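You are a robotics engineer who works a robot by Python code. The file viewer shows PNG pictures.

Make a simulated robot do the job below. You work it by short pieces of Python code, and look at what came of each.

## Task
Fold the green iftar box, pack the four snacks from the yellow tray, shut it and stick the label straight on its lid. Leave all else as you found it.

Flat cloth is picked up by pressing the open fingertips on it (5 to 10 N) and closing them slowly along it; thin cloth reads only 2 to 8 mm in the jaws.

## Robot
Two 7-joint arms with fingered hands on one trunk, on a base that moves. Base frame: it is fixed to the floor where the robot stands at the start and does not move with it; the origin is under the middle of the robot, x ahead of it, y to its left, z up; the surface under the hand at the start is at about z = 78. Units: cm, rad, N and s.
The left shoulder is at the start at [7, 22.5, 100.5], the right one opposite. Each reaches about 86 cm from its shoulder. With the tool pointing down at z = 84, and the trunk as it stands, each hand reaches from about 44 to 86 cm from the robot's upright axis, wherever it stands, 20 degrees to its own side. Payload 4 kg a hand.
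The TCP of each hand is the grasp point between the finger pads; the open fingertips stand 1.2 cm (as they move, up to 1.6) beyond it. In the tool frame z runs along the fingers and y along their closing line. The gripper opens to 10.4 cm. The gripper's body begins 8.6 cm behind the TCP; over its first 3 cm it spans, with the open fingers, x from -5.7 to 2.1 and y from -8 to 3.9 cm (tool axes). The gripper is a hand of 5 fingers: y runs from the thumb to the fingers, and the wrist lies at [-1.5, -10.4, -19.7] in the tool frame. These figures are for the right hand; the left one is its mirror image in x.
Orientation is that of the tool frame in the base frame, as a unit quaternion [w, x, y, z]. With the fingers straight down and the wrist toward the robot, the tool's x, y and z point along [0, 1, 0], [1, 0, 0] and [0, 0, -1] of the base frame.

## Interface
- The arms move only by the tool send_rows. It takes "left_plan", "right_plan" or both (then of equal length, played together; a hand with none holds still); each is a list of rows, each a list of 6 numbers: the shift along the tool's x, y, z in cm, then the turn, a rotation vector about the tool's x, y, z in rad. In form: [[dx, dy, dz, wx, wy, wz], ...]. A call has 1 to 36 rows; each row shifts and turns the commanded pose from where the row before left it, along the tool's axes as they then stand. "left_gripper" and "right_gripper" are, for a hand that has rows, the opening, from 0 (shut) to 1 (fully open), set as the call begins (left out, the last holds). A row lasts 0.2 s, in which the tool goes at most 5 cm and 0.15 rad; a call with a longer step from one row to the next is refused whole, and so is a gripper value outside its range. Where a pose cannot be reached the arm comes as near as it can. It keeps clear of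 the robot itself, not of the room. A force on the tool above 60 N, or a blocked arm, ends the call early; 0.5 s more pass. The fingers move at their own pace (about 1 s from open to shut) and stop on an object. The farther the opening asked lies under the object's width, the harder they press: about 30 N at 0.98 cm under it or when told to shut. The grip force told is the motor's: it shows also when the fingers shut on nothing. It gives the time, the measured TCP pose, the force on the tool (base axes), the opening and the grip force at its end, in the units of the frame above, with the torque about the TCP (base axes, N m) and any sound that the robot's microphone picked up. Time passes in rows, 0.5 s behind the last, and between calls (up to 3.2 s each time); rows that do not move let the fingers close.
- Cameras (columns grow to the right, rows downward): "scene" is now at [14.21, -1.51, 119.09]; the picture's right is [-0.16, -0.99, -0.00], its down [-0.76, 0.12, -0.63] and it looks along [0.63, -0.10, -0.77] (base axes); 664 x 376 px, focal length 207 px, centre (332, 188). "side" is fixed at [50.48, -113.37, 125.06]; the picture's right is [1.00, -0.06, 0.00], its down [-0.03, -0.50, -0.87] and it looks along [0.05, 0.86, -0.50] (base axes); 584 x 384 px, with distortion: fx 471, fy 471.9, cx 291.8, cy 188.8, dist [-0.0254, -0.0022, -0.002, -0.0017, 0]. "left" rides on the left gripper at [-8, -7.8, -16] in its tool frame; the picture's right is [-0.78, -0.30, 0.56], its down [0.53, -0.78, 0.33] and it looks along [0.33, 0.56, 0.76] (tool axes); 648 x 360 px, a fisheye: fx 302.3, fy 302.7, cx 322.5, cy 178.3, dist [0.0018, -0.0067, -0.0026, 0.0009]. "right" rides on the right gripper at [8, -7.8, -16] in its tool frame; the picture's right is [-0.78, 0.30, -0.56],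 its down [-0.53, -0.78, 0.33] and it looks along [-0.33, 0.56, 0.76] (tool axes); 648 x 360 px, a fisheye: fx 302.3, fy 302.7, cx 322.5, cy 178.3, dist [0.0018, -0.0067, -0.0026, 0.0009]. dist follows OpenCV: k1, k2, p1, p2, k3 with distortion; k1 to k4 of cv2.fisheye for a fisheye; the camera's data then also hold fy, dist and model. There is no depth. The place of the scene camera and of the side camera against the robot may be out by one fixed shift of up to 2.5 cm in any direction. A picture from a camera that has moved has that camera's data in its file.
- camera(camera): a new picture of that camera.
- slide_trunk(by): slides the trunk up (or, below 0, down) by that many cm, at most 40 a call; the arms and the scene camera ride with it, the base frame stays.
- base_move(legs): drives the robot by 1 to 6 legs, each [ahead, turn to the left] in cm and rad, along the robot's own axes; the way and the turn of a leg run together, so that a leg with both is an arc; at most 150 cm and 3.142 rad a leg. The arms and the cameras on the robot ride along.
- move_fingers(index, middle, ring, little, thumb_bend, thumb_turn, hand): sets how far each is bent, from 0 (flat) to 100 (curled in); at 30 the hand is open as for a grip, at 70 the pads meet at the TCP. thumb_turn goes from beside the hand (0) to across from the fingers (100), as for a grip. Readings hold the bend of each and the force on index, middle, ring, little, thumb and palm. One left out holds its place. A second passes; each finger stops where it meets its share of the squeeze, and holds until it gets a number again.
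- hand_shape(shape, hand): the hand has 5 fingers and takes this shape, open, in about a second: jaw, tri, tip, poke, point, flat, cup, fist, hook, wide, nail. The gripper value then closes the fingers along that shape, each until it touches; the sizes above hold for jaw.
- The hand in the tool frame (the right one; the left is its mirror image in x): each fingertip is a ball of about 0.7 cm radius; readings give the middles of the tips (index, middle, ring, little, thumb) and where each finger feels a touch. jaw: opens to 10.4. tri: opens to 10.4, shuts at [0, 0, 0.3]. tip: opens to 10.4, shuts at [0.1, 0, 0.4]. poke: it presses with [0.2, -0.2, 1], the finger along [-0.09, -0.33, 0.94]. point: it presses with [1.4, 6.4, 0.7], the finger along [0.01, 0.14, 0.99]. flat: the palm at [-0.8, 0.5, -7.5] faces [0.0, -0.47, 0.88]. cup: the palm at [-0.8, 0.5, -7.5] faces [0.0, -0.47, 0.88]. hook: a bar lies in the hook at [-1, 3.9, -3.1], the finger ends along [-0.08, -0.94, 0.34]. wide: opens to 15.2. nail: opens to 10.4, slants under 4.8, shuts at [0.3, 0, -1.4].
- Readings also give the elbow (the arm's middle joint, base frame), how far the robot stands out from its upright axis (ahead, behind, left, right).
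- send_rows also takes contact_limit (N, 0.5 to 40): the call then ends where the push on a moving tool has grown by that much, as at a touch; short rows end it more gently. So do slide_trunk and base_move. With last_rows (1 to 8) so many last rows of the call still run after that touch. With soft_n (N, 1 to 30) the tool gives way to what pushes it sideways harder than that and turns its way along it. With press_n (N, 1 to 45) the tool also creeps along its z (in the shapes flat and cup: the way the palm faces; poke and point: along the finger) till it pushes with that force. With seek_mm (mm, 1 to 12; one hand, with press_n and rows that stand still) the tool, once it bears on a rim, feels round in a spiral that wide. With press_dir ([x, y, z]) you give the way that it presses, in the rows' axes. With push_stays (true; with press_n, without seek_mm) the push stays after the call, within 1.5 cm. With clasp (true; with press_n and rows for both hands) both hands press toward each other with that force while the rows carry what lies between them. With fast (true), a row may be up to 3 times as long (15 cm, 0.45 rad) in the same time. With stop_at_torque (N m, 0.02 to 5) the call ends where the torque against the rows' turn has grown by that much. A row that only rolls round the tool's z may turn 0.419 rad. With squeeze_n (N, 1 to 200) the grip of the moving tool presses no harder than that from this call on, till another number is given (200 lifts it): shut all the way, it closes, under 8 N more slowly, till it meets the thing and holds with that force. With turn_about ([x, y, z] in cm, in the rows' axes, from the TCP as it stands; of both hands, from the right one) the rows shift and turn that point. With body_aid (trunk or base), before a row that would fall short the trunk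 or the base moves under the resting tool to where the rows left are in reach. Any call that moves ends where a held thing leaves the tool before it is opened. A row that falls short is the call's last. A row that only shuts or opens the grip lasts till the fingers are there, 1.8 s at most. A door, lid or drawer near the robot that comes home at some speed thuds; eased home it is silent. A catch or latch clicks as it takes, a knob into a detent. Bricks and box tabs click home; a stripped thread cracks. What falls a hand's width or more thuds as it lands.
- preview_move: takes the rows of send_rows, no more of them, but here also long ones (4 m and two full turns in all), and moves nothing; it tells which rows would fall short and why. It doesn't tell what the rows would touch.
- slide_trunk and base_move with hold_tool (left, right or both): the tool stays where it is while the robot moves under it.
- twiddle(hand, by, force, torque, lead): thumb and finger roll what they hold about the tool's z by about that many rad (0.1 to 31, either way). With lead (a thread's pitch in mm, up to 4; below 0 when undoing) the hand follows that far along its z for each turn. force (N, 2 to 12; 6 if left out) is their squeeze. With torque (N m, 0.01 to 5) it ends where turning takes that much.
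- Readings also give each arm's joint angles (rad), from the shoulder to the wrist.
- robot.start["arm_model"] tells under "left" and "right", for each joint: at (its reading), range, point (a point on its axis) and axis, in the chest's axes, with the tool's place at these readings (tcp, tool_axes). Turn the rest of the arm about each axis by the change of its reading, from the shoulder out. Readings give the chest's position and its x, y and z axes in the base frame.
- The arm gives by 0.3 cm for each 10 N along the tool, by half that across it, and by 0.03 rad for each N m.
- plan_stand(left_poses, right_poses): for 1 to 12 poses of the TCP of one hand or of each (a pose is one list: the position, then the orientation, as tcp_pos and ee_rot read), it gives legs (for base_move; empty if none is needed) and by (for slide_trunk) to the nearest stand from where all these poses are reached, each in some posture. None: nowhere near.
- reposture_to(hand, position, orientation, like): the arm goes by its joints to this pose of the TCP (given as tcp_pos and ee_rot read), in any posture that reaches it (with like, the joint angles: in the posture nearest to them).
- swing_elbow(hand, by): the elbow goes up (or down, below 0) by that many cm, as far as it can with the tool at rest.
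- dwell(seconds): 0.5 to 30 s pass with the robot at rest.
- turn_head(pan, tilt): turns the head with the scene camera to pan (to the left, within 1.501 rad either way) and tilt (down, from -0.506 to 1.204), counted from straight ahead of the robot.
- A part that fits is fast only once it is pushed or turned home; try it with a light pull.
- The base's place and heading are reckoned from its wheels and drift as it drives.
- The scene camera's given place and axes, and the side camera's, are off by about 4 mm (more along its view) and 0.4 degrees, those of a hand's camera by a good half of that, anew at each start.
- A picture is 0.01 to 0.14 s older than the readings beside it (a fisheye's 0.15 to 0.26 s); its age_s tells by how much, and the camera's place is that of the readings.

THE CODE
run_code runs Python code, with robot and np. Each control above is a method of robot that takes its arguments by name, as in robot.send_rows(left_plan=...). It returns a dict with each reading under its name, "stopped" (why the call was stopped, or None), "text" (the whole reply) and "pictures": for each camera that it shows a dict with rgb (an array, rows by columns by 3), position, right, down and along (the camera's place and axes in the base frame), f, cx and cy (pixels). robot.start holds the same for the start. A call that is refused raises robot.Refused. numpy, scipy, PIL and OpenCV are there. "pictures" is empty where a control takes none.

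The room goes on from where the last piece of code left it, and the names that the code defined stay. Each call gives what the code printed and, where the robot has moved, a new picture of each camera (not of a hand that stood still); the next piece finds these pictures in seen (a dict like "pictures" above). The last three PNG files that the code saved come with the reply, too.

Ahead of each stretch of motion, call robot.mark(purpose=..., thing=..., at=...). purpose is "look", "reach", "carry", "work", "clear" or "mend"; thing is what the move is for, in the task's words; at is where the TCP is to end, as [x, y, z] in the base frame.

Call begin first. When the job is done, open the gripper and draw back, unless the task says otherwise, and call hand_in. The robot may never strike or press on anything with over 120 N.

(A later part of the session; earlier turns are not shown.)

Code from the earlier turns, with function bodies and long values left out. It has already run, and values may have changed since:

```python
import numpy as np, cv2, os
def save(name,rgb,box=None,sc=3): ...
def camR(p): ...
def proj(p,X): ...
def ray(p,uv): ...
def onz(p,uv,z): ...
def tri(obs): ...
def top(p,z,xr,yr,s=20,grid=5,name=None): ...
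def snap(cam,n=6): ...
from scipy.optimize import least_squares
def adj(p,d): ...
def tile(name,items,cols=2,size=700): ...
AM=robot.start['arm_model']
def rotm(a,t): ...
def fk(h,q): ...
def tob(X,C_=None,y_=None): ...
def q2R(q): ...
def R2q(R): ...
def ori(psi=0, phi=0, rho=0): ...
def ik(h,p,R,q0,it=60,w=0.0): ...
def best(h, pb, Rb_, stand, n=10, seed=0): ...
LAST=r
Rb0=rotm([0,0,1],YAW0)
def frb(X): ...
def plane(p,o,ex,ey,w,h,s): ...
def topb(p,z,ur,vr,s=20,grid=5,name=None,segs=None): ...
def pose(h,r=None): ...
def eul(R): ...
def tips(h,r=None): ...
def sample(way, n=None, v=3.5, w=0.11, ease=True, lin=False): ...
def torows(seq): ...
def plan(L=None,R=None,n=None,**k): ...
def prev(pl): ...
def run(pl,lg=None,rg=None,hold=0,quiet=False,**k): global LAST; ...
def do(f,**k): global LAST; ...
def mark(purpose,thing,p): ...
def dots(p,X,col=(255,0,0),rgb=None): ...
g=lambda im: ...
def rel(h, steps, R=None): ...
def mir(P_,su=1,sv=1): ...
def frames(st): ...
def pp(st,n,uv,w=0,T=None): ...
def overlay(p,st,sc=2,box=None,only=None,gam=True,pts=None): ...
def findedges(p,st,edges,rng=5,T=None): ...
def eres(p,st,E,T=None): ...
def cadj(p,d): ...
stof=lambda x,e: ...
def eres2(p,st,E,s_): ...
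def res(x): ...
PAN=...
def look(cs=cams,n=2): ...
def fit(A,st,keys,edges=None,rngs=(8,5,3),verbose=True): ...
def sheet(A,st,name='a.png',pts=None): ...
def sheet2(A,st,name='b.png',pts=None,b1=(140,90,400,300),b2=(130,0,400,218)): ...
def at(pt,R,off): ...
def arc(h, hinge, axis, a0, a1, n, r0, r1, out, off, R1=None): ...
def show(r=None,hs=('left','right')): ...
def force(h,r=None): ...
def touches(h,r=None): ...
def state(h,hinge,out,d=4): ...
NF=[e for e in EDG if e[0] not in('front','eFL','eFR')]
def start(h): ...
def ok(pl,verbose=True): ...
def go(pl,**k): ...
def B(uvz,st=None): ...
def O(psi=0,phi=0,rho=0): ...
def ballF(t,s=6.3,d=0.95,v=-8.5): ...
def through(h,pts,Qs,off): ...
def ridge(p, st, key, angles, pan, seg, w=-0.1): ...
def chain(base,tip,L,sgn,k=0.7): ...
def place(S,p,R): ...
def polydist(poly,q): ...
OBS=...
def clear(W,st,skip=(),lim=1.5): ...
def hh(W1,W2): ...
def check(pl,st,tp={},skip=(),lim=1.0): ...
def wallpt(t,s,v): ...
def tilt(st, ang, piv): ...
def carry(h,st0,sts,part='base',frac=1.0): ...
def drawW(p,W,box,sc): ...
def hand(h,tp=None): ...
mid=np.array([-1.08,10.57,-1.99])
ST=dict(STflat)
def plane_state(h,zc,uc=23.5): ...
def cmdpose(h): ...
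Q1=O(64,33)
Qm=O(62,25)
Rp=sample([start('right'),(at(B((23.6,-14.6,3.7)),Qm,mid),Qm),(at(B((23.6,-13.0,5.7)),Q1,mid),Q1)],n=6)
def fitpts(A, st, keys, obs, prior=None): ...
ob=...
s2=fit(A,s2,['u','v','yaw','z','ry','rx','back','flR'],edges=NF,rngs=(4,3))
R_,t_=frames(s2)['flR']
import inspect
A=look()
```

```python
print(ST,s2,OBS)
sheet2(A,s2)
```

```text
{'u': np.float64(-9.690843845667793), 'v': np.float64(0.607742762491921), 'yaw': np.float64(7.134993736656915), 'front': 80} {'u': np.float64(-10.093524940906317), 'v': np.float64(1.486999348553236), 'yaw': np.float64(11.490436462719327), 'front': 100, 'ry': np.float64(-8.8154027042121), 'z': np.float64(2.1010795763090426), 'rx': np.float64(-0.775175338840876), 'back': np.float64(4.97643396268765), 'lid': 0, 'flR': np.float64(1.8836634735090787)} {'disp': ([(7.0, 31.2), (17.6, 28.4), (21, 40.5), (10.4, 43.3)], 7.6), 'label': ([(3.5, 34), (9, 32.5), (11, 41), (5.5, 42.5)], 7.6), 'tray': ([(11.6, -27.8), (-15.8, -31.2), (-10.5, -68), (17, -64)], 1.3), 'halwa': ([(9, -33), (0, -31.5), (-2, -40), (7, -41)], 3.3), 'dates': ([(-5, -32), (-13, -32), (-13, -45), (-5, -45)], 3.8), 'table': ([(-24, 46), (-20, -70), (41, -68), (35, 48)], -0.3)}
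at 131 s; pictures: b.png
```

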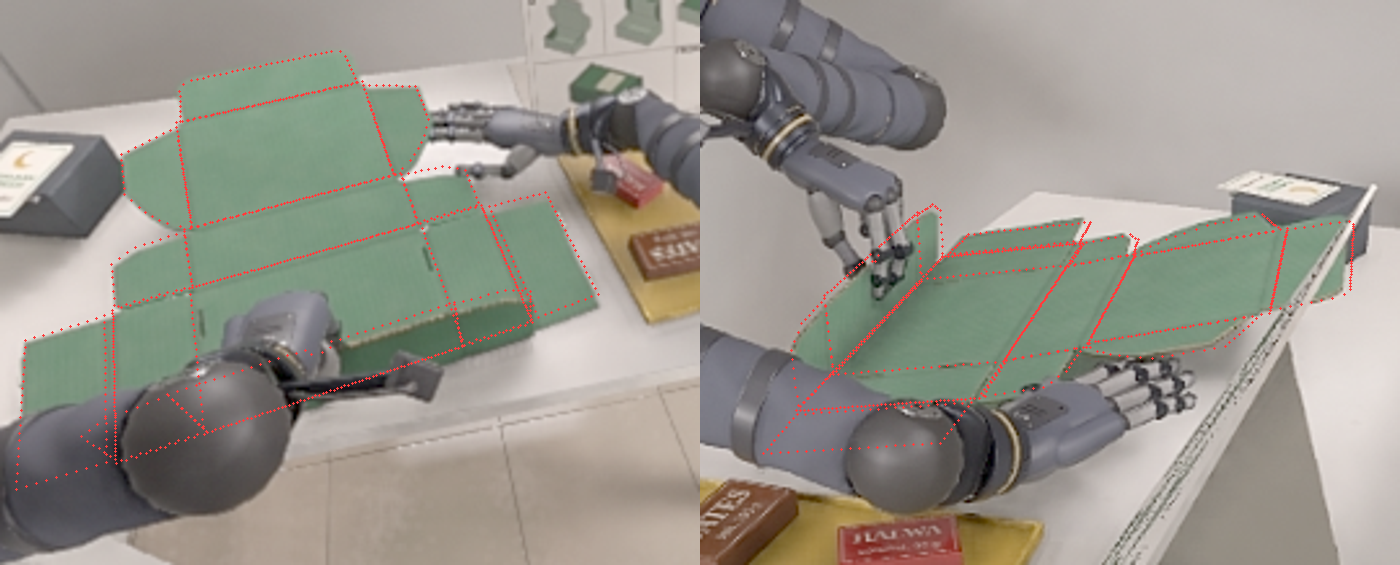

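```python
obs=[('left','base',(7.96,-12.15),(376,43.5)),('left','base',(4.17,-11.7),(396.5,66)),('left','back',(15.27,-11.27),(337.5,21.5)),('left','inR',(-7.28,-27.45),(598.5,37)),
('left','front',(-15.24,-12.08),(466,81)),('left','eFR',(-13.35,-19.46),(550.5,35)),('left','eFR',(-8.49,-19.46),(559,89)),
('right','inR',(7.28,-27.45),(233.5,226)),('right','base',(7.96,-12.15),(190,32.5)),('right','base',(4.17,-11.7),(131.5,17)),('right','eBR',(8.49,-19.46),(214,86))]
s3=fitpts(A,s2,['u','v','yaw','z','rx','ry','front','back','outR'],obs)
s3=fit(A,s3,['u','v','yaw','z','rx','ry','back','lid','flR','outR'],edges=NF,rngs=(5,3))
sheet(A,s3); sheet2(A,s3)
for n,q in [('base',(-7.96,12.3)),('base',(-7.96,-12.3)),('base',(7.96,-12.3)),('base',(7.96,12.3)),('flR',(22,-17.55)),('inR',(7.28,-27.45)),('inR',(-7.28,-27.45)),('inL',(-7.28,27.45)),('tuck',(37,0))]: print(n,q,pp(s3,n,q).round(2))
```

```text
{'u': -10.42, 'v': 1.41, 'yaw': 11.28, 'z': 1.73, 'rx': 1.15, 'ry': -12.51, 'front': 104.69, 'back': 1.01, 'outR': 1.28} rms 1.08
{'u': -10.77, 'v': 1.21, 'yaw': 11.53, 'z': 1.81, 'rx': 0.09, 'ry': -11.62, 'back': -0.29, 'lid': 3.89, 'flR': 9.08, 'outR': 0.43} {'left': (8, 0.5), 'right': (15, 0.29), 'side': (25, 0.43), 'scene': (51, 0.56)}
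base (-7.96, 12.3) [[-20.87  11.71   0.17]]
base (-7.96, -12.3) [[-15.95 -12.4    0.13]]
base (7.96, -12.3) [[-0.67 -9.29  3.34]]
base (7.96, 12.3) [[-5.59 14.82  3.38]]
flR (22, -17.55) [[ 13.49 -11.67   7.49]]
inR (7.28, -27.45) [[  1.68 -24.27   3.29]]
inR (-7.28, -27.45) [[-12.29 -27.11   0.36]]
inL (-7.28, 27.45) [[-23.24  26.68   0.33]]
tuck (37, 0) [[24.43  8.38 10.5 ]]
at 131 s; pictures: a.png, b.png
```

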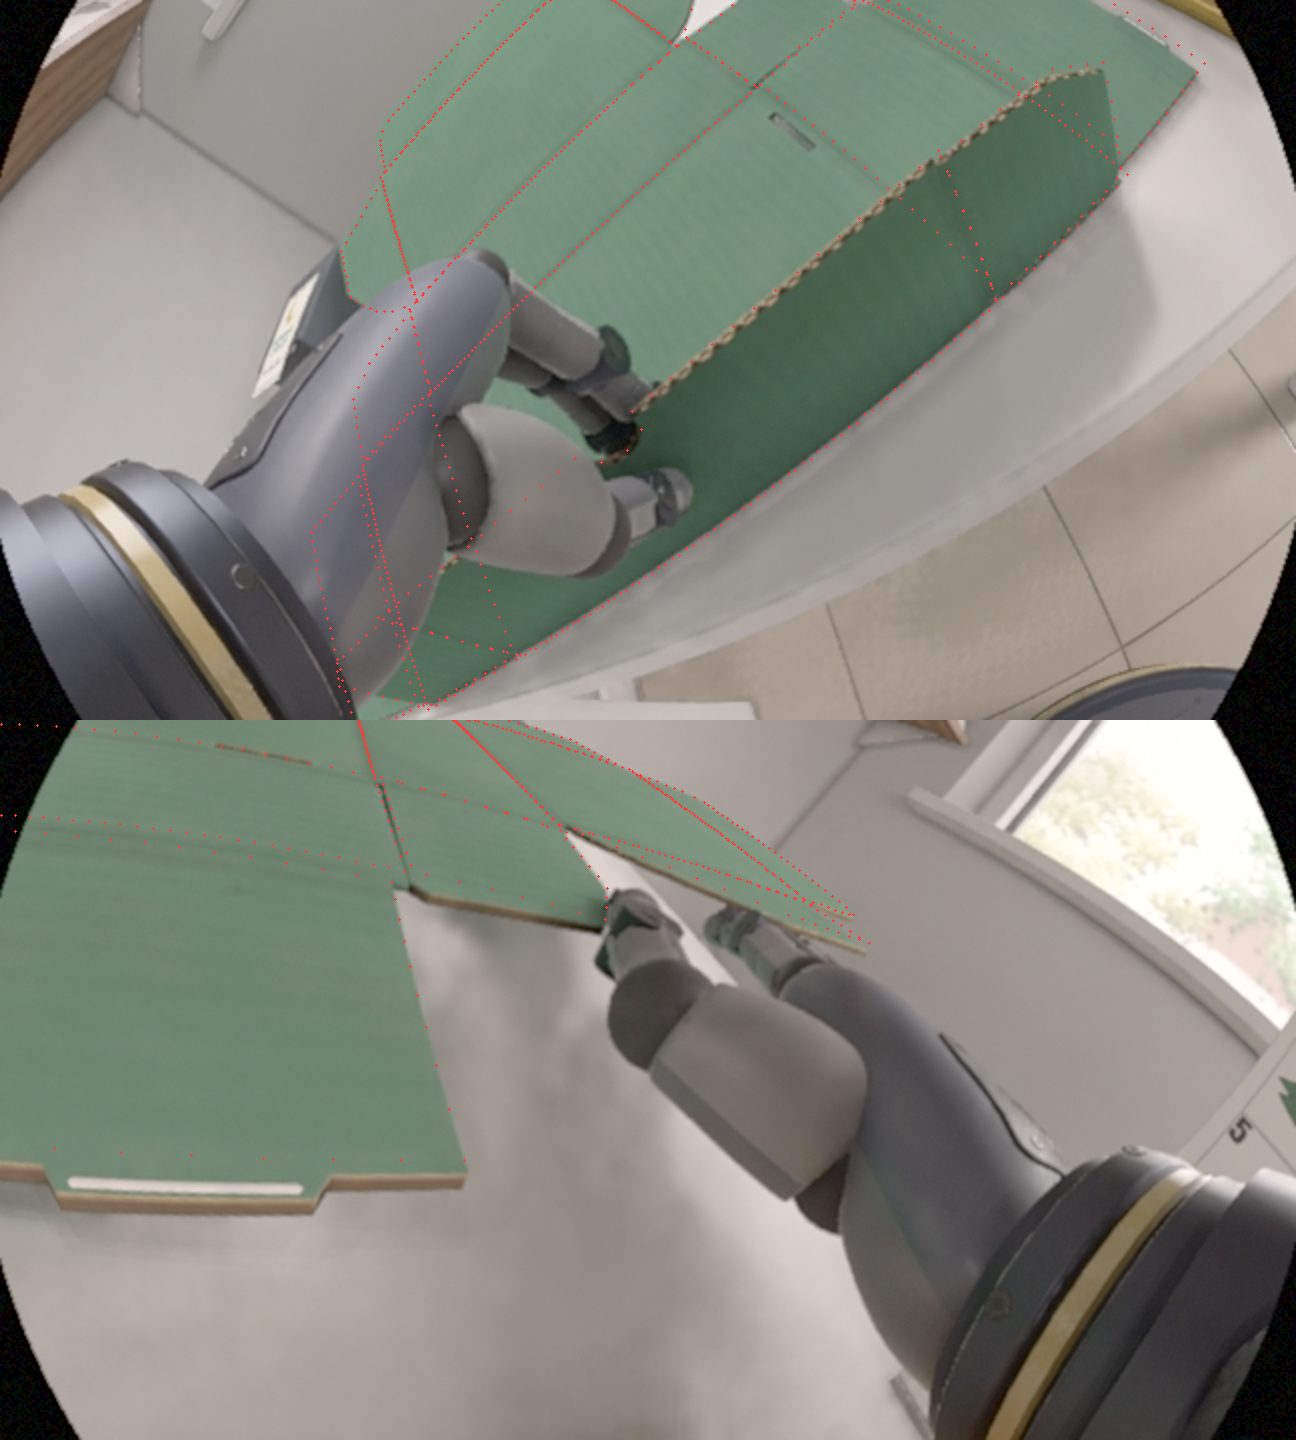

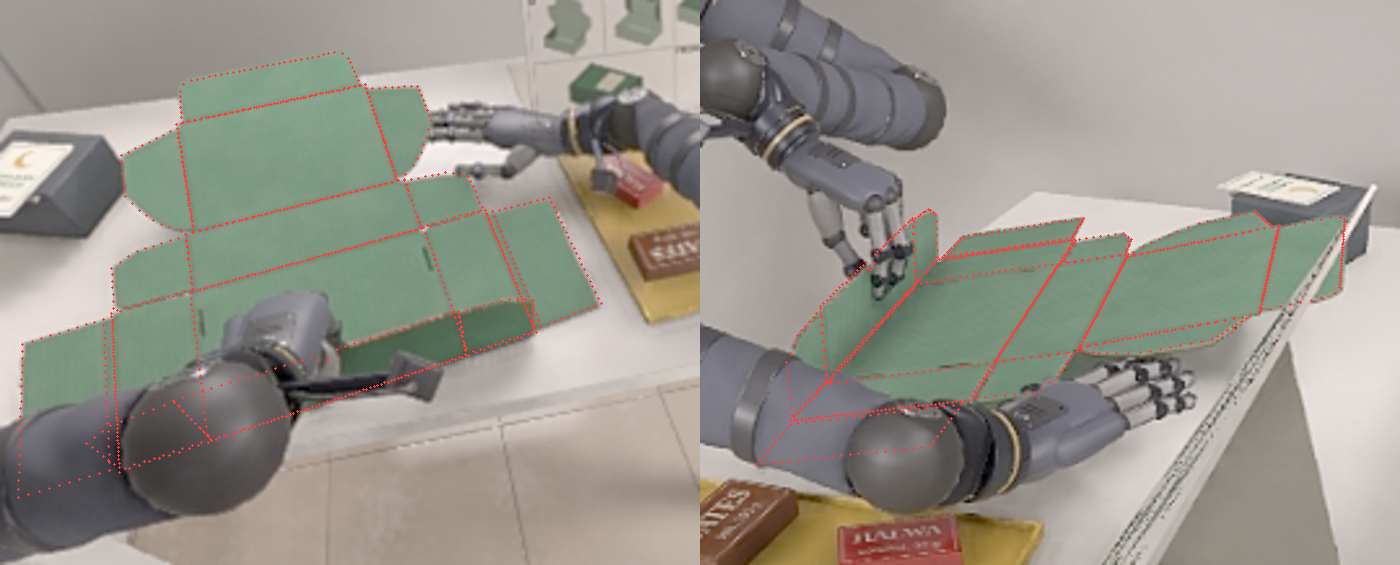

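```python
print(np.round(AM['left']['range'],2).tolist(), LAST['left_fingertips'], LAST['right_fingertips'], LAST.get('right_finger bends'), [k for k in LAST if k.startswith('right')])
ST=dict(u=-10.45,v=1.3,yaw=11.4,front=75)
tpL=np.array(LAST['left_fingertips']); tpL[0]=[-0.6,5.9,0.3]; tpL[1]=[1.1,5.9,0.4]; tpL[4]=[0,-6,0.2]
SL=hand('left',tpL)
for ur in (-2.5,-3.3,-4):
  for rho in (30,36,42):
    Q=O(-90,1,rho); p=at(B([ur,7.2,0.67]),Q,tpL[0]); W=place(SL,p,Q)
    print(ur,rho,clear(W,dict(ST,back=133,lid=6),skip=('base','outL','topL','inL','table')),(p+Q@tpL[4]).round(1))
Q=O(-90,1,36); pH=at(B([-3.3,7.2,0.67]),Q,tpL[0]); QH=Q
p0,Q0=start('left'); print(p0,eul(Q0))
zt=QH[:,2]
pl=plan(L=[(p0+[-0.3,0,1.0],Q0),(p0+[0,1,6.0],ori(-5,8,3)),(np.array([-18.5,8.5,12.5]),ori(-45,5,20)),(pH-zt*9+[0.5,0,1.5],QH),(pH-zt*2.5+[0.5,0,0.8],QH)],v=3.2,w=0.12)
check(pl,dict(s3,front=75),{'left':tpL}); prev(pl)
```

```text
[[-1.15, 2.97], [-0.4, 2.57], [-2.57, 2.57], [0.03, 2.51], [-2.86, 2.86], [-2.01, 2.01], [-3.0, 3.0]] [[-0.78, 0.54, 0.34], [1.0, 0.33, 0.25], [2.54, -0.47, -6.51], [3.79, -0.6, -7.12], [0.1, -0.78, 0.23]] [[1.21, 9.67, -2.41], [-1.09, 10.53, -2.01], [-3.25, 9.73, -2.42], [-5.47, 7.45, -3.58], [3.99, 4.49, -5.17]] None ['right_tcp_pos', 'right_ee_rot', 'right_force', 'right_ft_torque', 'right_gripper_width', 'right_finger_force', 'right_shape', 'right_bend', 'right_finger forces', 'right_fingertips', 'right_touch', 'right_joint angles', 'right_elbow', "right joints allow a turn about the tool's z of"]
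-2.5 30 {'lid': (-1.0, 'palm'), 'flL': (-1.6, 'palm')} [-16.1  19.6   0.9]
-2.5 36 {'front': (0.6, 'palm'), 'lid': (-1.2, 'palm'), 'eFL': (0.8, 'palm'), 'flL': (-1.6, 'palm')} [-16.1  19.6   0.9]
-2.5 42 {'front': (-0.3, 'palm'), 'lid': (-0.3, 'palm'), 'eFL': (-0.2, 'palm'), 'flL': (-1.0, 'palm')} [-16.2  19.6   1. ]
-3.3 30 {'front': (1.0, 'palm'), 'lid': (-1.4, 'palm'), 'eFL': (1.2, 'palm'), 'flL': (-1.4, 'palm')} [-16.9  19.5   0.9]
-3.3 36 {'front': (0.0, 'palm'), 'lid': (-0.7, 'palm'), 'eFL': (0.3, 'palm'), 'flL': (-1.6, 'palm')} [-16.9  19.5   0.9]
-3.3 42 {'front': (-0.9, 'palm'), 'lid': (0.2, 'palm'), 'eFL': (-0.4, 'palm'), 'flL': (-0.4, 'palm')} [-17.   19.5   1. ]
-4 30 {'front': (0.5, 'palm'), 'lid': (-1.0, 'palm'), 'eFL': (0.8, 'palm'), 'flL': (-1.6, 'palm')} [-17.6  19.3   0.9]
-4 36 {'front': (-0.4, 'palm'), 'lid': (-0.2, 'palm'), 'eFL': (0.1, 'palm'), 'flL': (-1.1, 'palm')} [-17.6  19.3   0.9]
-4 42 {'front': (-1.0, 'index'), 'lid': (0.7, 'palm'), 'eFL': (-0.6, 'thumb'), 'flL': (0.2, 'palm')} [-17.6  19.3   1. ]
[-17.77269664  -0.26946431   4.56427613] [ 2.07846865 10.90344211  0.74347473]
1 {'l': {'front': (1.0, 'thumb')}} 
18 rows; left hand would fall short: row 5, 6, 7, 8, 9, 10, 11, 12, 13, 14, 15 (row 5: joint 4 at its end (1 is at the shoulder); short by 1.2 cm and 0.105 rad; another posture of the arm reaches the last pose; with body_aid the robot looks for a place from which the rows are in reach)
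left fingertips at the last pose, as now bent (base frame): [[38.6, 7.7, 81.5], [40.0, 7.5, 82.5], [37.7, 9.1, 89.0], [38.4, 9.2, 90.2], [39.6, 8.8, 82.1]]
at 131 s; pictures: scene, side
```

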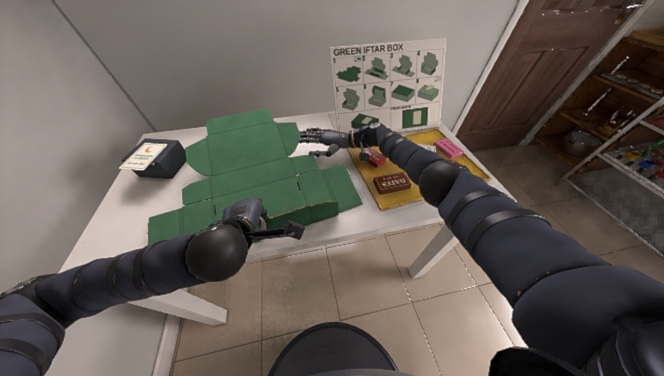

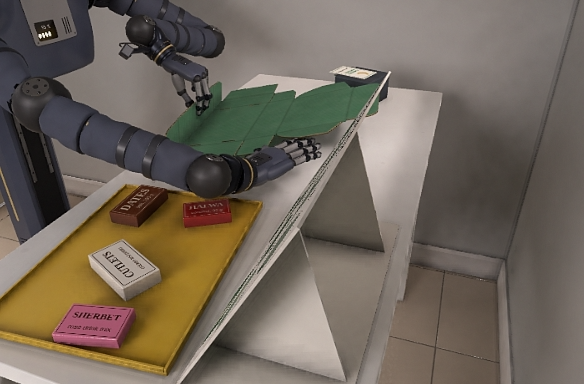

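```python
print([ (k,LAST[k]) for k in LAST if 'chest' in k or 'trunk' in k or 'robot' in k], LAST['right_bend'])
def chest():
    c=LAST['chest']; return c
print(chest() if 'chest' in LAST else None)
print(AM['left']['point'])
```

```text
[('trunk travel left (down, up)', [-59.2, 34.8]), ('robot x, y, heading', [-9.34, 4.87, -0.442]), ('chest position', [-8.98, 4.38, 109.71]), ('chest axes', [[0.903, -0.4297, -0.0003], [0.4297, 0.903, -0.0002], [0.0004, 0.0001, 1.0]])] [1.0, 0.0, 0.0, 0.0, 100.0, 1.0]
None
[[6.98, 15.52, 0.01], [6.98, 22.52, 0.0], [16.23, 23.56, -3.37], [38.49, 24.91, -9.73], [43.53, 19.63, -2.72], [50.24, 8.03, 13.55], [53.55, 8.03, 9.15]]
at 131 s; pictures: none, as the robot has not moved
```

```python
def chestb():
    return tob(LAST['chest position']), Rb0.T@np.array(LAST['chest axes']).T
def armsim(h,seq,q=None,ch=None,every=1):
    oc,Rc=ch or chestb(); q=np.array(LAST[h+'_joint angles'] if q is None else q); rg=np.array(AM[h]['range'])
    for i,(p,Q) in enumerate(seq):
        q,e=ik(h,Rc.T@(p-oc),Rc.T@Q,q); pts=fk(h,q)[2]
        if i%every==0 or i==len(seq)-1: print(i,q.round(2).tolist(),'err %.1f'%e,'sw %.1f'%np.linalg.norm(pts[5]-pts[1]),'el',(Rc@pts[3]+oc).round(0),'wr',(Rc@pts[5]+oc).round(0))
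    return q
oc,Rc=chestb(); print(oc,Rc.round(2), Rc@np.array([6.98,22.52,0])+oc, Rc@np.array([6.98,-22.52,0])+oc)
QH=O(-90,1,40); pH=at(B([-3.7,7.2,0.67]),QH,tpL[0]); zt=QH[:,2]
pl=plan(L=[(p0+[-0.3,0,1.0],ori(0,8,0)),(p0+[0,1,5.0],ori(-12,-4,-4)),(np.array([-16,7,10.5]),ori(-50,0,5)),(pH-zt*6+[2,0,2],O(-90,1,32)),(pH-zt*2.0+[0.5,0,1.0],QH)],v=3.2,w=0.12)
armsim('left',pl['left']); prev(pl); check(pl,dict(s3,front=75),{'left':tpL})
```

```text
[-59.34000753 -10.70064943  31.31      ] [[ 1.  0.  0.]
 [-0.  1.  0.]
 [-0. -0.  1.]] [-52.32649139  11.80956582  31.303402  ] [-52.39318236 -33.23153534  31.31241   ]
0 [0.84, 0.65, -1.27, 2.46, 0.18, -1.86, 1.39] err 0.0 sw 25.2 el [-32.  30.  13.] wr [-32.   0.  22.]
1 [0.86, 0.67, -1.21, 2.47, 0.3, -1.84, 1.36] err 0.0 sw 24.9 el [-31.  31.  14.] wr [-31.   1.  24.]
2 [0.89, 0.69, -1.14, 2.47, 0.45, -1.81, 1.31] err 0.0 sw 24.9 el [-31.  31.  15.] wr [-30.   2.  26.]
3 [0.92, 0.72, -1.06, 2.45, 0.61, -1.77, 1.25] err 0.0 sw 25.4 el [-31.  32.  16.] wr [-29.   3.  28.]
4 [0.95, 0.76, -0.99, 2.42, 0.77, -1.72, 1.17] err 0.0 sw 26.4 el [-31.  33.  17.] wr [-27.   5.  29.]
5 [0.96, 0.79, -0.96, 2.4, 0.86, -1.65, 1.07] err 0.0 sw 27.1 el [-32.  34.  18.] wr [-26.   6.  30.]
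6 [0.96, 0.85, -0.94, 2.39, 0.91, -1.58, 0.94] err 0.0 sw 27.2 el [-33.  35.  19.] wr [-26.   7.  30.]
7 [0.95, 0.91, -0.92, 2.38, 0.96, -1.49, 0.79] err 0.0 sw 27.5 el [-34.  37.  20.] wr [-25.   9.  30.]
8 [0.95, 0.97, -0.91, 2.36, 1.03, -1.4, 0.63] err 0.0 sw 28.1 el [-35.  38.  21.] wr [-24.  11.  30.]
9 [0.94, 1.03, -0.89, 2.34, 1.11, -1.31, 0.45] err 0.0 sw 28.7 el [-37.  39.  21.] wr [-24.  13.  30.]
10 [0.93, 1.09, -0.88, 2.32, 1.19, -1.24, 0.27] err 0.0 sw 29.4 el [-38.  40.  22.] wr [-23.  14.  30.]
11 [0.91, 1.14, -0.87, 2.33, 1.22, -1.17, 0.12] err 0.0 sw 29.1 el [-40.  41.  23.] wr [-23.  16.  30.]
12 [0.87, 1.22, -0.86, 2.36, 1.22, -1.09, -0.0] err 0.0 sw 28.2 el [-42.  42.  24.] wr [-25.  17.  30.]
13 [0.83, 1.3, -0.86, 2.39, 1.22, -0.99, -0.13] err 0.0 sw 27.3 el [-44.  43.  25.] wr [-26.  18.  29.]
14 [0.79, 1.38, -0.87, 2.42, 1.21, -0.88, -0.25] err 0.0 sw 26.5 el [-46.  44.  27.] wr [-27.  19.  28.]
15 [0.74, 1.45, -0.89, 2.43, 1.2, -0.77, -0.36] err 0.0 sw 26.1 el [-48.  44.  28.] wr [-28.  20.  27.]
16 [0.71, 1.5, -0.91, 2.44, 1.19, -0.68, -0.47] err 0.0 sw 25.8 el [-49.  45.  29.] wr [-29.  21.  26.]
17 [0.67, 1.53, -0.94, 2.44, 1.14, -0.59, -0.54] err 0.0 sw 25.8 el [-50.  45.  30.] wr [-29.  22.  25.]
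18 [0.61, 1.53, -0.99, 2.44, 0.92, -0.51, -0.45] err 0.0 sw 25.9 el [-50.  45.  29.] wr [-30.  22.  22.]
19 [0.55, 1.5, -1.02, 2.41, 0.68, -0.45, -0.33] err 0.0 sw 26.7 el [-49.  45.  28.] wr [-30.  22.  20.]
19 rows; every row is in reach
left fingertips at the last pose, as now bent (base frame): [[38.4, 7.7, 81.2], [39.7, 7.6, 82.3], [37.0, 9.2, 88.7], [37.6, 9.3, 89.9], [39.3, 8.9, 81.8]]
1 {'l': {'front': (0.8, 'thumb')}}
at 131 s; pictures: scene, side
```

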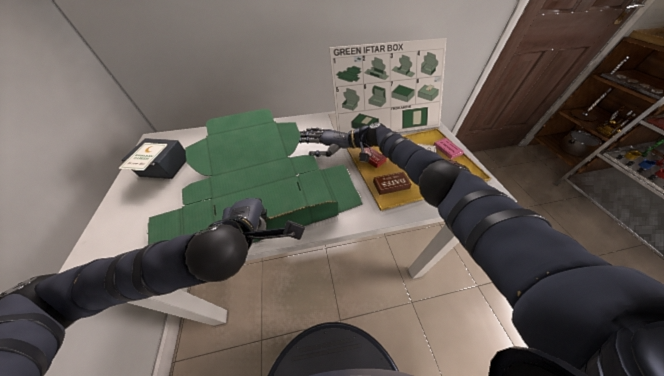

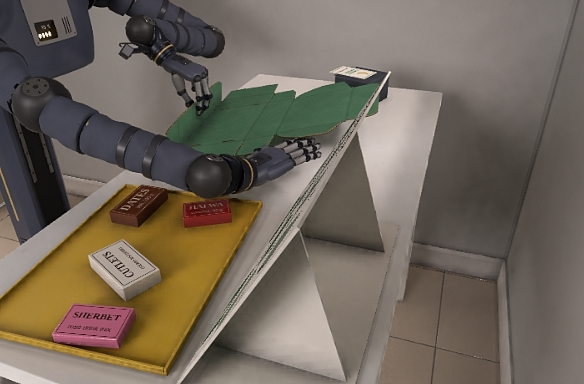

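```python
mark('reach','green iftar box',pl['left'][-1][0])
r=go(pl,lg=1.0); show(hs=('right',))
A=look(); s4=fit(A,dict(s3,front=75),['u','v','yaw','z','rx','ry','back','lid','flR'],edges=NF,rngs=(8,5,3)); sheet(A,s4); sheet2(A,s4)
```

```text
t: 135.2
left p [-17.81  13.24   3.57] eul [-76.6   1.4  38. ] F [-0.8  0.5 -0.3] w 10.13 ff [0.0, 0.0, 0.1, 0.0, 0.0, 0.0] q [0.46, 1.5, -0.94, 2.42, 0.68, -0.47, -0.29] el [-50.  44.  28.]
   tips [[-16.99, 7.56, 2.98], [-15.61, 7.73, 3.93], [-19.51, 13.71, 9.5], [-19.02, 13.93, 10.61], [-18.98, 19.12, 3.35]] touch {}
t: 135.2
right p [ 11.71 -16.57  -1.87] eul [71.1 33.  -0. ] F [0.9 0.4 0. ] w 6.92 ff [1.0, 0.1, 0.0, 0.0, 0.5, 0.0] q [1.14, 0.22, -1.19, 0.42, 2.47, -1.01, -1.68] el [-23. -39.  18.]
   tips [[12.71, -9.74, 5.37], [15.25, -9.6, 5.55], [17.0, -11.15, 5.46], [18.28, -14.27, 5.19], [5.84, -14.51, 3.85]] touch {0: [12.11, -11.19, 6.43], 4: [5.77, -14.52, 3.16]}
{'u': -9.78, 'v': 1.83, 'yaw': 9.97, 'z': 1.68, 'rx': 0.54, 'ry': -12.26, 'back': -1.24, 'lid': 5.38, 'flR': 10.34} {'left': (11, 0.25), 'right': (15, 0.47), 'side': (22, 0.33), 'scene': (55, 0.36)}
at 135 s; pictures: scene, right, left, side, a.png, b.png
```

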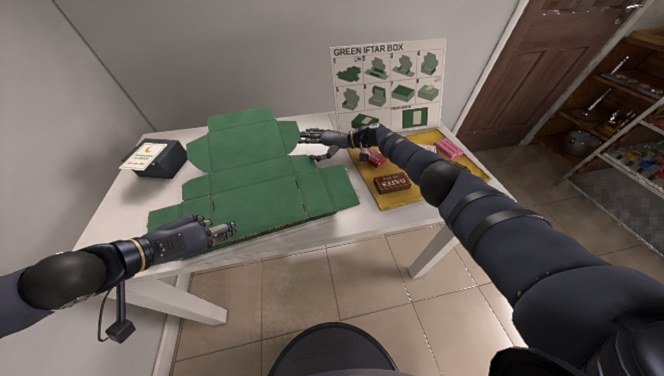

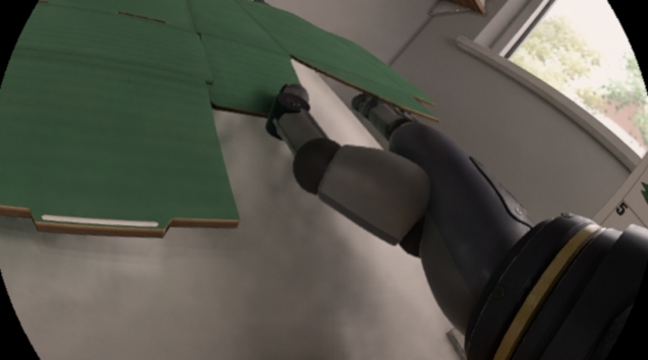

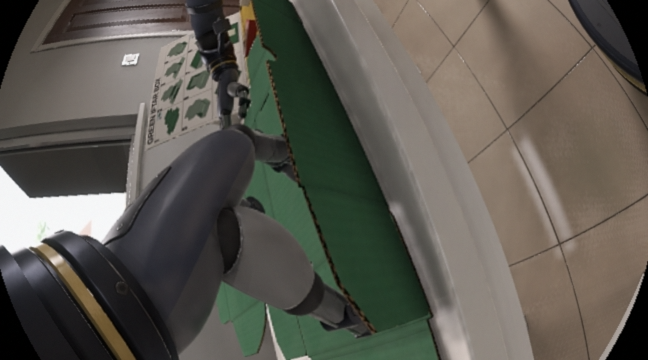

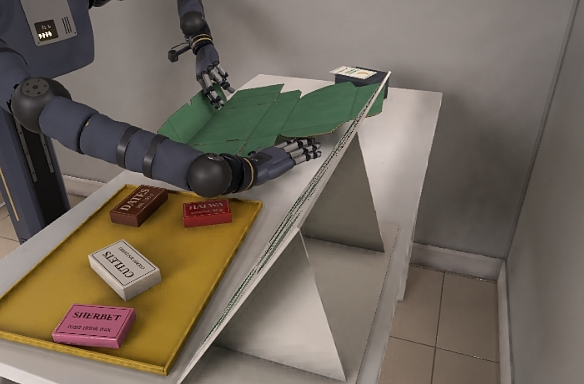

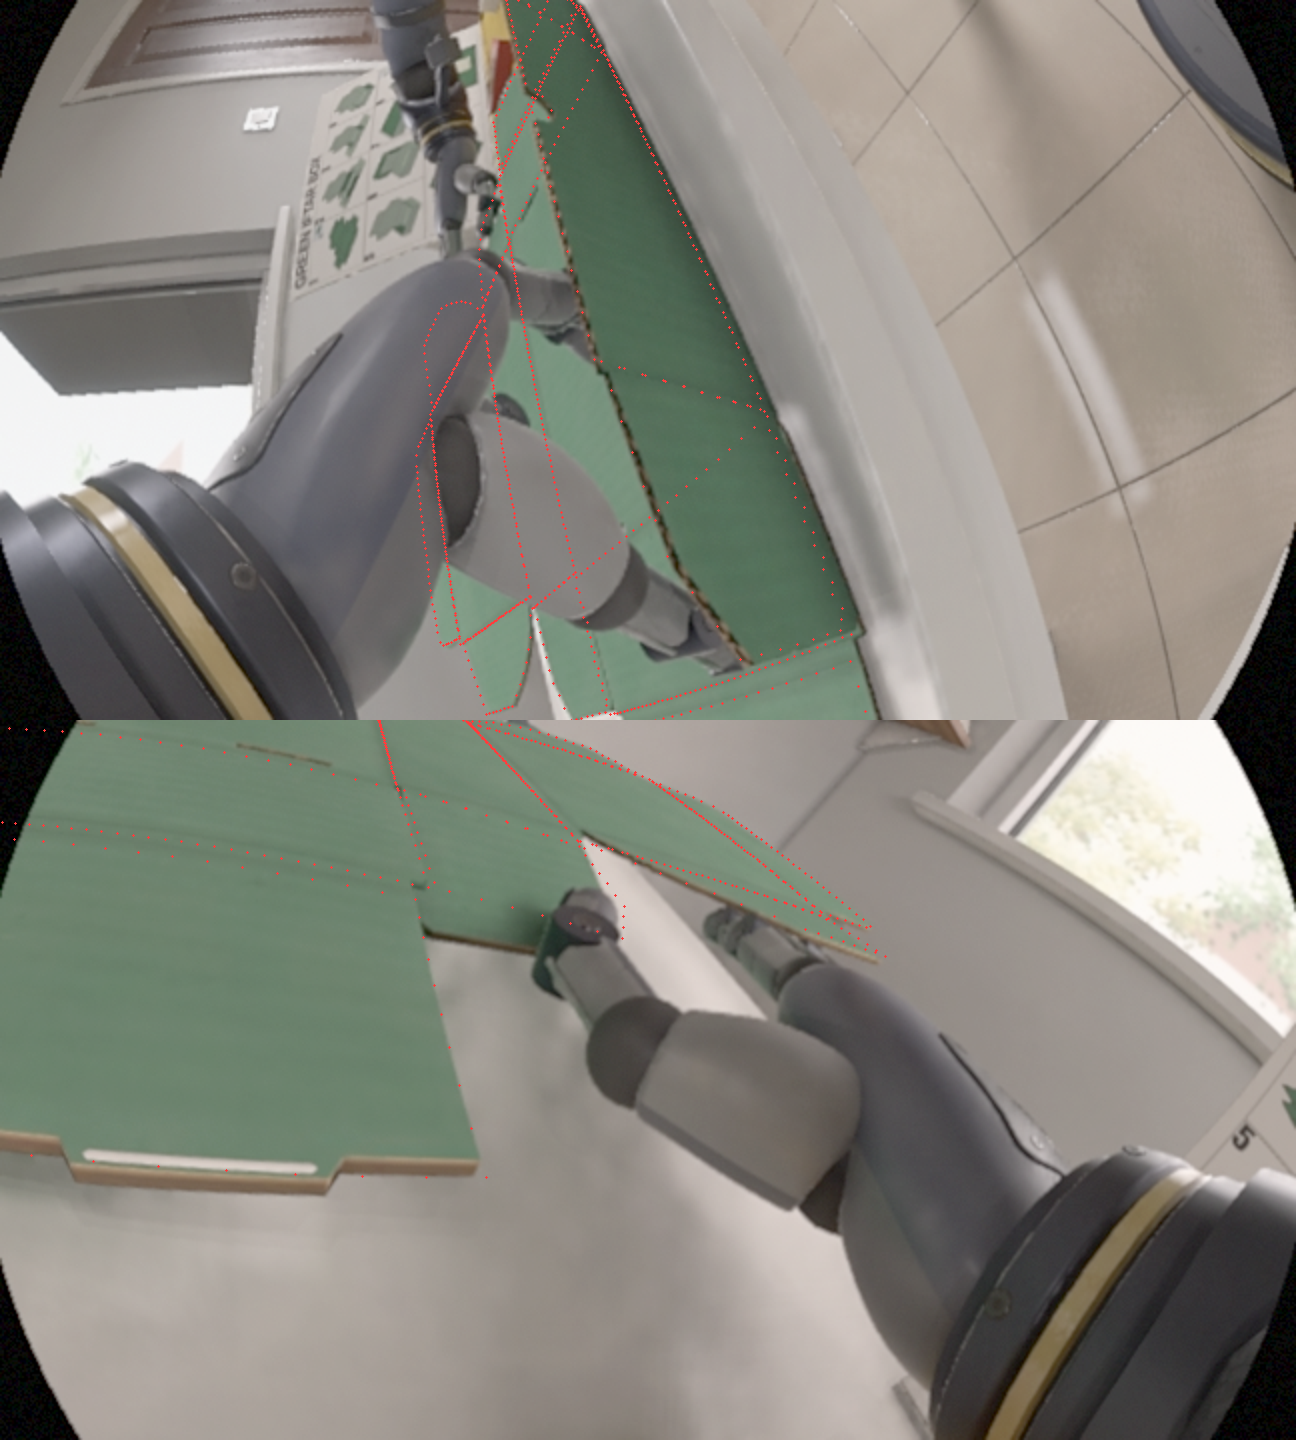

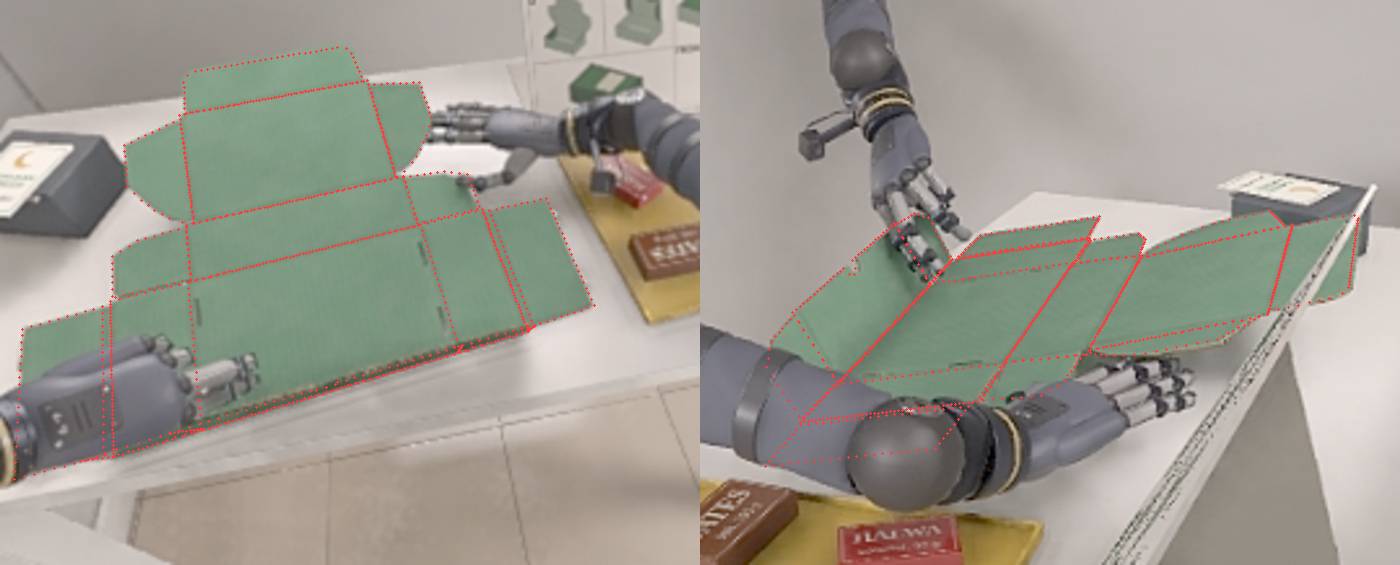

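```python
print(LAST['right_bend'],LAST['right_fingertips'],LAST['left_fingertips'])
ST=dict(u=-9.6,v=1.85,yaw=10.0,front=75)
tpL=np.array(LAST['left_fingertips'])
QH=O(-90,1.5,39); pH=at(B([-3.7,7.2,0.55]),QH,tpL[0]); print((pH+tpL@QH.T).round(2))
mark('work','green iftar box',pH)
pl=plan(L=[(pH+[-0.35,0,1.3],QH),(pH,QH)],v=0.9)
r=go(pl); 
r=run(rel('left',[(0,0,0)]*4),press_n=28,press_dir=list(QH.T@np.array([0,0,-1.])),push_stays=True); show(hs=('right',))
A=look(); s4=fit(A,dict(ST,back=22,lid=6,flR=12),['u','v','yaw','back','lid','flR'],edges=NF,rngs=(8,5,3)); sheet(A,s4); sheet2(A,s4)
```

```text
[0.0, 0.0, 0.0, 0.0, 90.0, 17.0] [[1.27, 9.63, -2.38], [-1.09, 10.53, -2.01], [-3.25, 9.73, -2.42], [-5.47, 7.45, -3.58], [6.22, 3.16, -4.77]] [[-0.77, 5.72, 0.28], [0.9, 5.87, 0.39], [2.44, -0.71, -5.64], [3.54, -0.8, -6.19], [0.05, -5.99, 0.17]]
[[-14.49   8.3    0.55]
 [-13.12   8.38   1.52]
 [-16.74  14.59   7.04]
 [-16.26  14.78   8.16]
 [-15.78  19.96   0.91]]
t: 136.8 | stopped in row 5 (right hand): the held thing left the tool; the commanded pose is now the measured one
left p [-15.68  14.05   1.68] eul [-77.3   3.2  37.7] F [-0.5  1.   4.1] w 9.71 ff [2.8, 0.1, 0.0, 0.0, 1.5, 0.1] q [0.48, 1.46, -0.97, 2.3, 0.85, -0.39, -0.5] el [-49.  44.  27.]
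   tips [[-14.99, 8.12, 1.24], [-13.65, 8.47, 2.18], [-17.36, 14.72, 7.6], [-16.86, 14.96, 8.7], [-16.76, 19.97, 1.32]] touch {0: [-14.94, 7.93, 0.58], 4: [-16.68, 20.18, 0.67]}
t: 138.0 | stopped in row 3 (right hand): the held thing left the tool; the commanded pose is now the measured one
left p [-15.67  13.79   1.64] eul [-76.9   4.1  38.1] F [-0.5  0.9  9.4] w 9.68 ff [4.3, 0.1, 0.1, 0.0, 2.2, 0.1] q [0.47, 1.46, -0.97, 2.3, 0.83, -0.37, -0.49] el [-49.  44.  27.]
   tips [[-15.11, 8.3, 1.11], [-13.68, 8.22, 2.22], [-17.41, 14.54, 7.53], [-16.92, 14.78, 8.64], [-16.72, 19.72, 1.21]] touch {0: [-15.07, 7.81, 0.46], 4: [-16.71, 20.02, 0.43]}
t: 138.0 | stopped in row 3 (right hand): the held thing left the tool; the commanded pose is now the measured one
right p [ 11.79 -16.54  -1.95] eul [71.1 33.  -0. ] F [ 0.2 -0.6 -1.4] w 7.69 ff [1.7, 0.0, 0.0, 0.0, 0.4, 0.0] q [1.14, 0.22, -1.19, 0.41, 2.47, -1.02, -1.69] el [-23. -38.  18.]
   tips [[12.86, -9.79, 5.11], [15.32, -9.57, 5.47], [17.07, -11.11, 5.38], [18.35, -14.24, 5.11], [5.39, -14.87, 3.16]] touch {0: [12.19, -10.99, 6.23], 4: [5.48, -14.88, 2.41]}
{'u': -9.29, 'v': 2.02, 'yaw': 9.22, 'back': 35.42, 'lid': -18.81, 'flR': 21.61} {'left': (3, 0.26), 'right': (12, 0.69), 'side': (6, 1.2), 'scene': (45, 0.98)}
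at 139 s; pictures: scene, right, left, side, a.png, b.png
```

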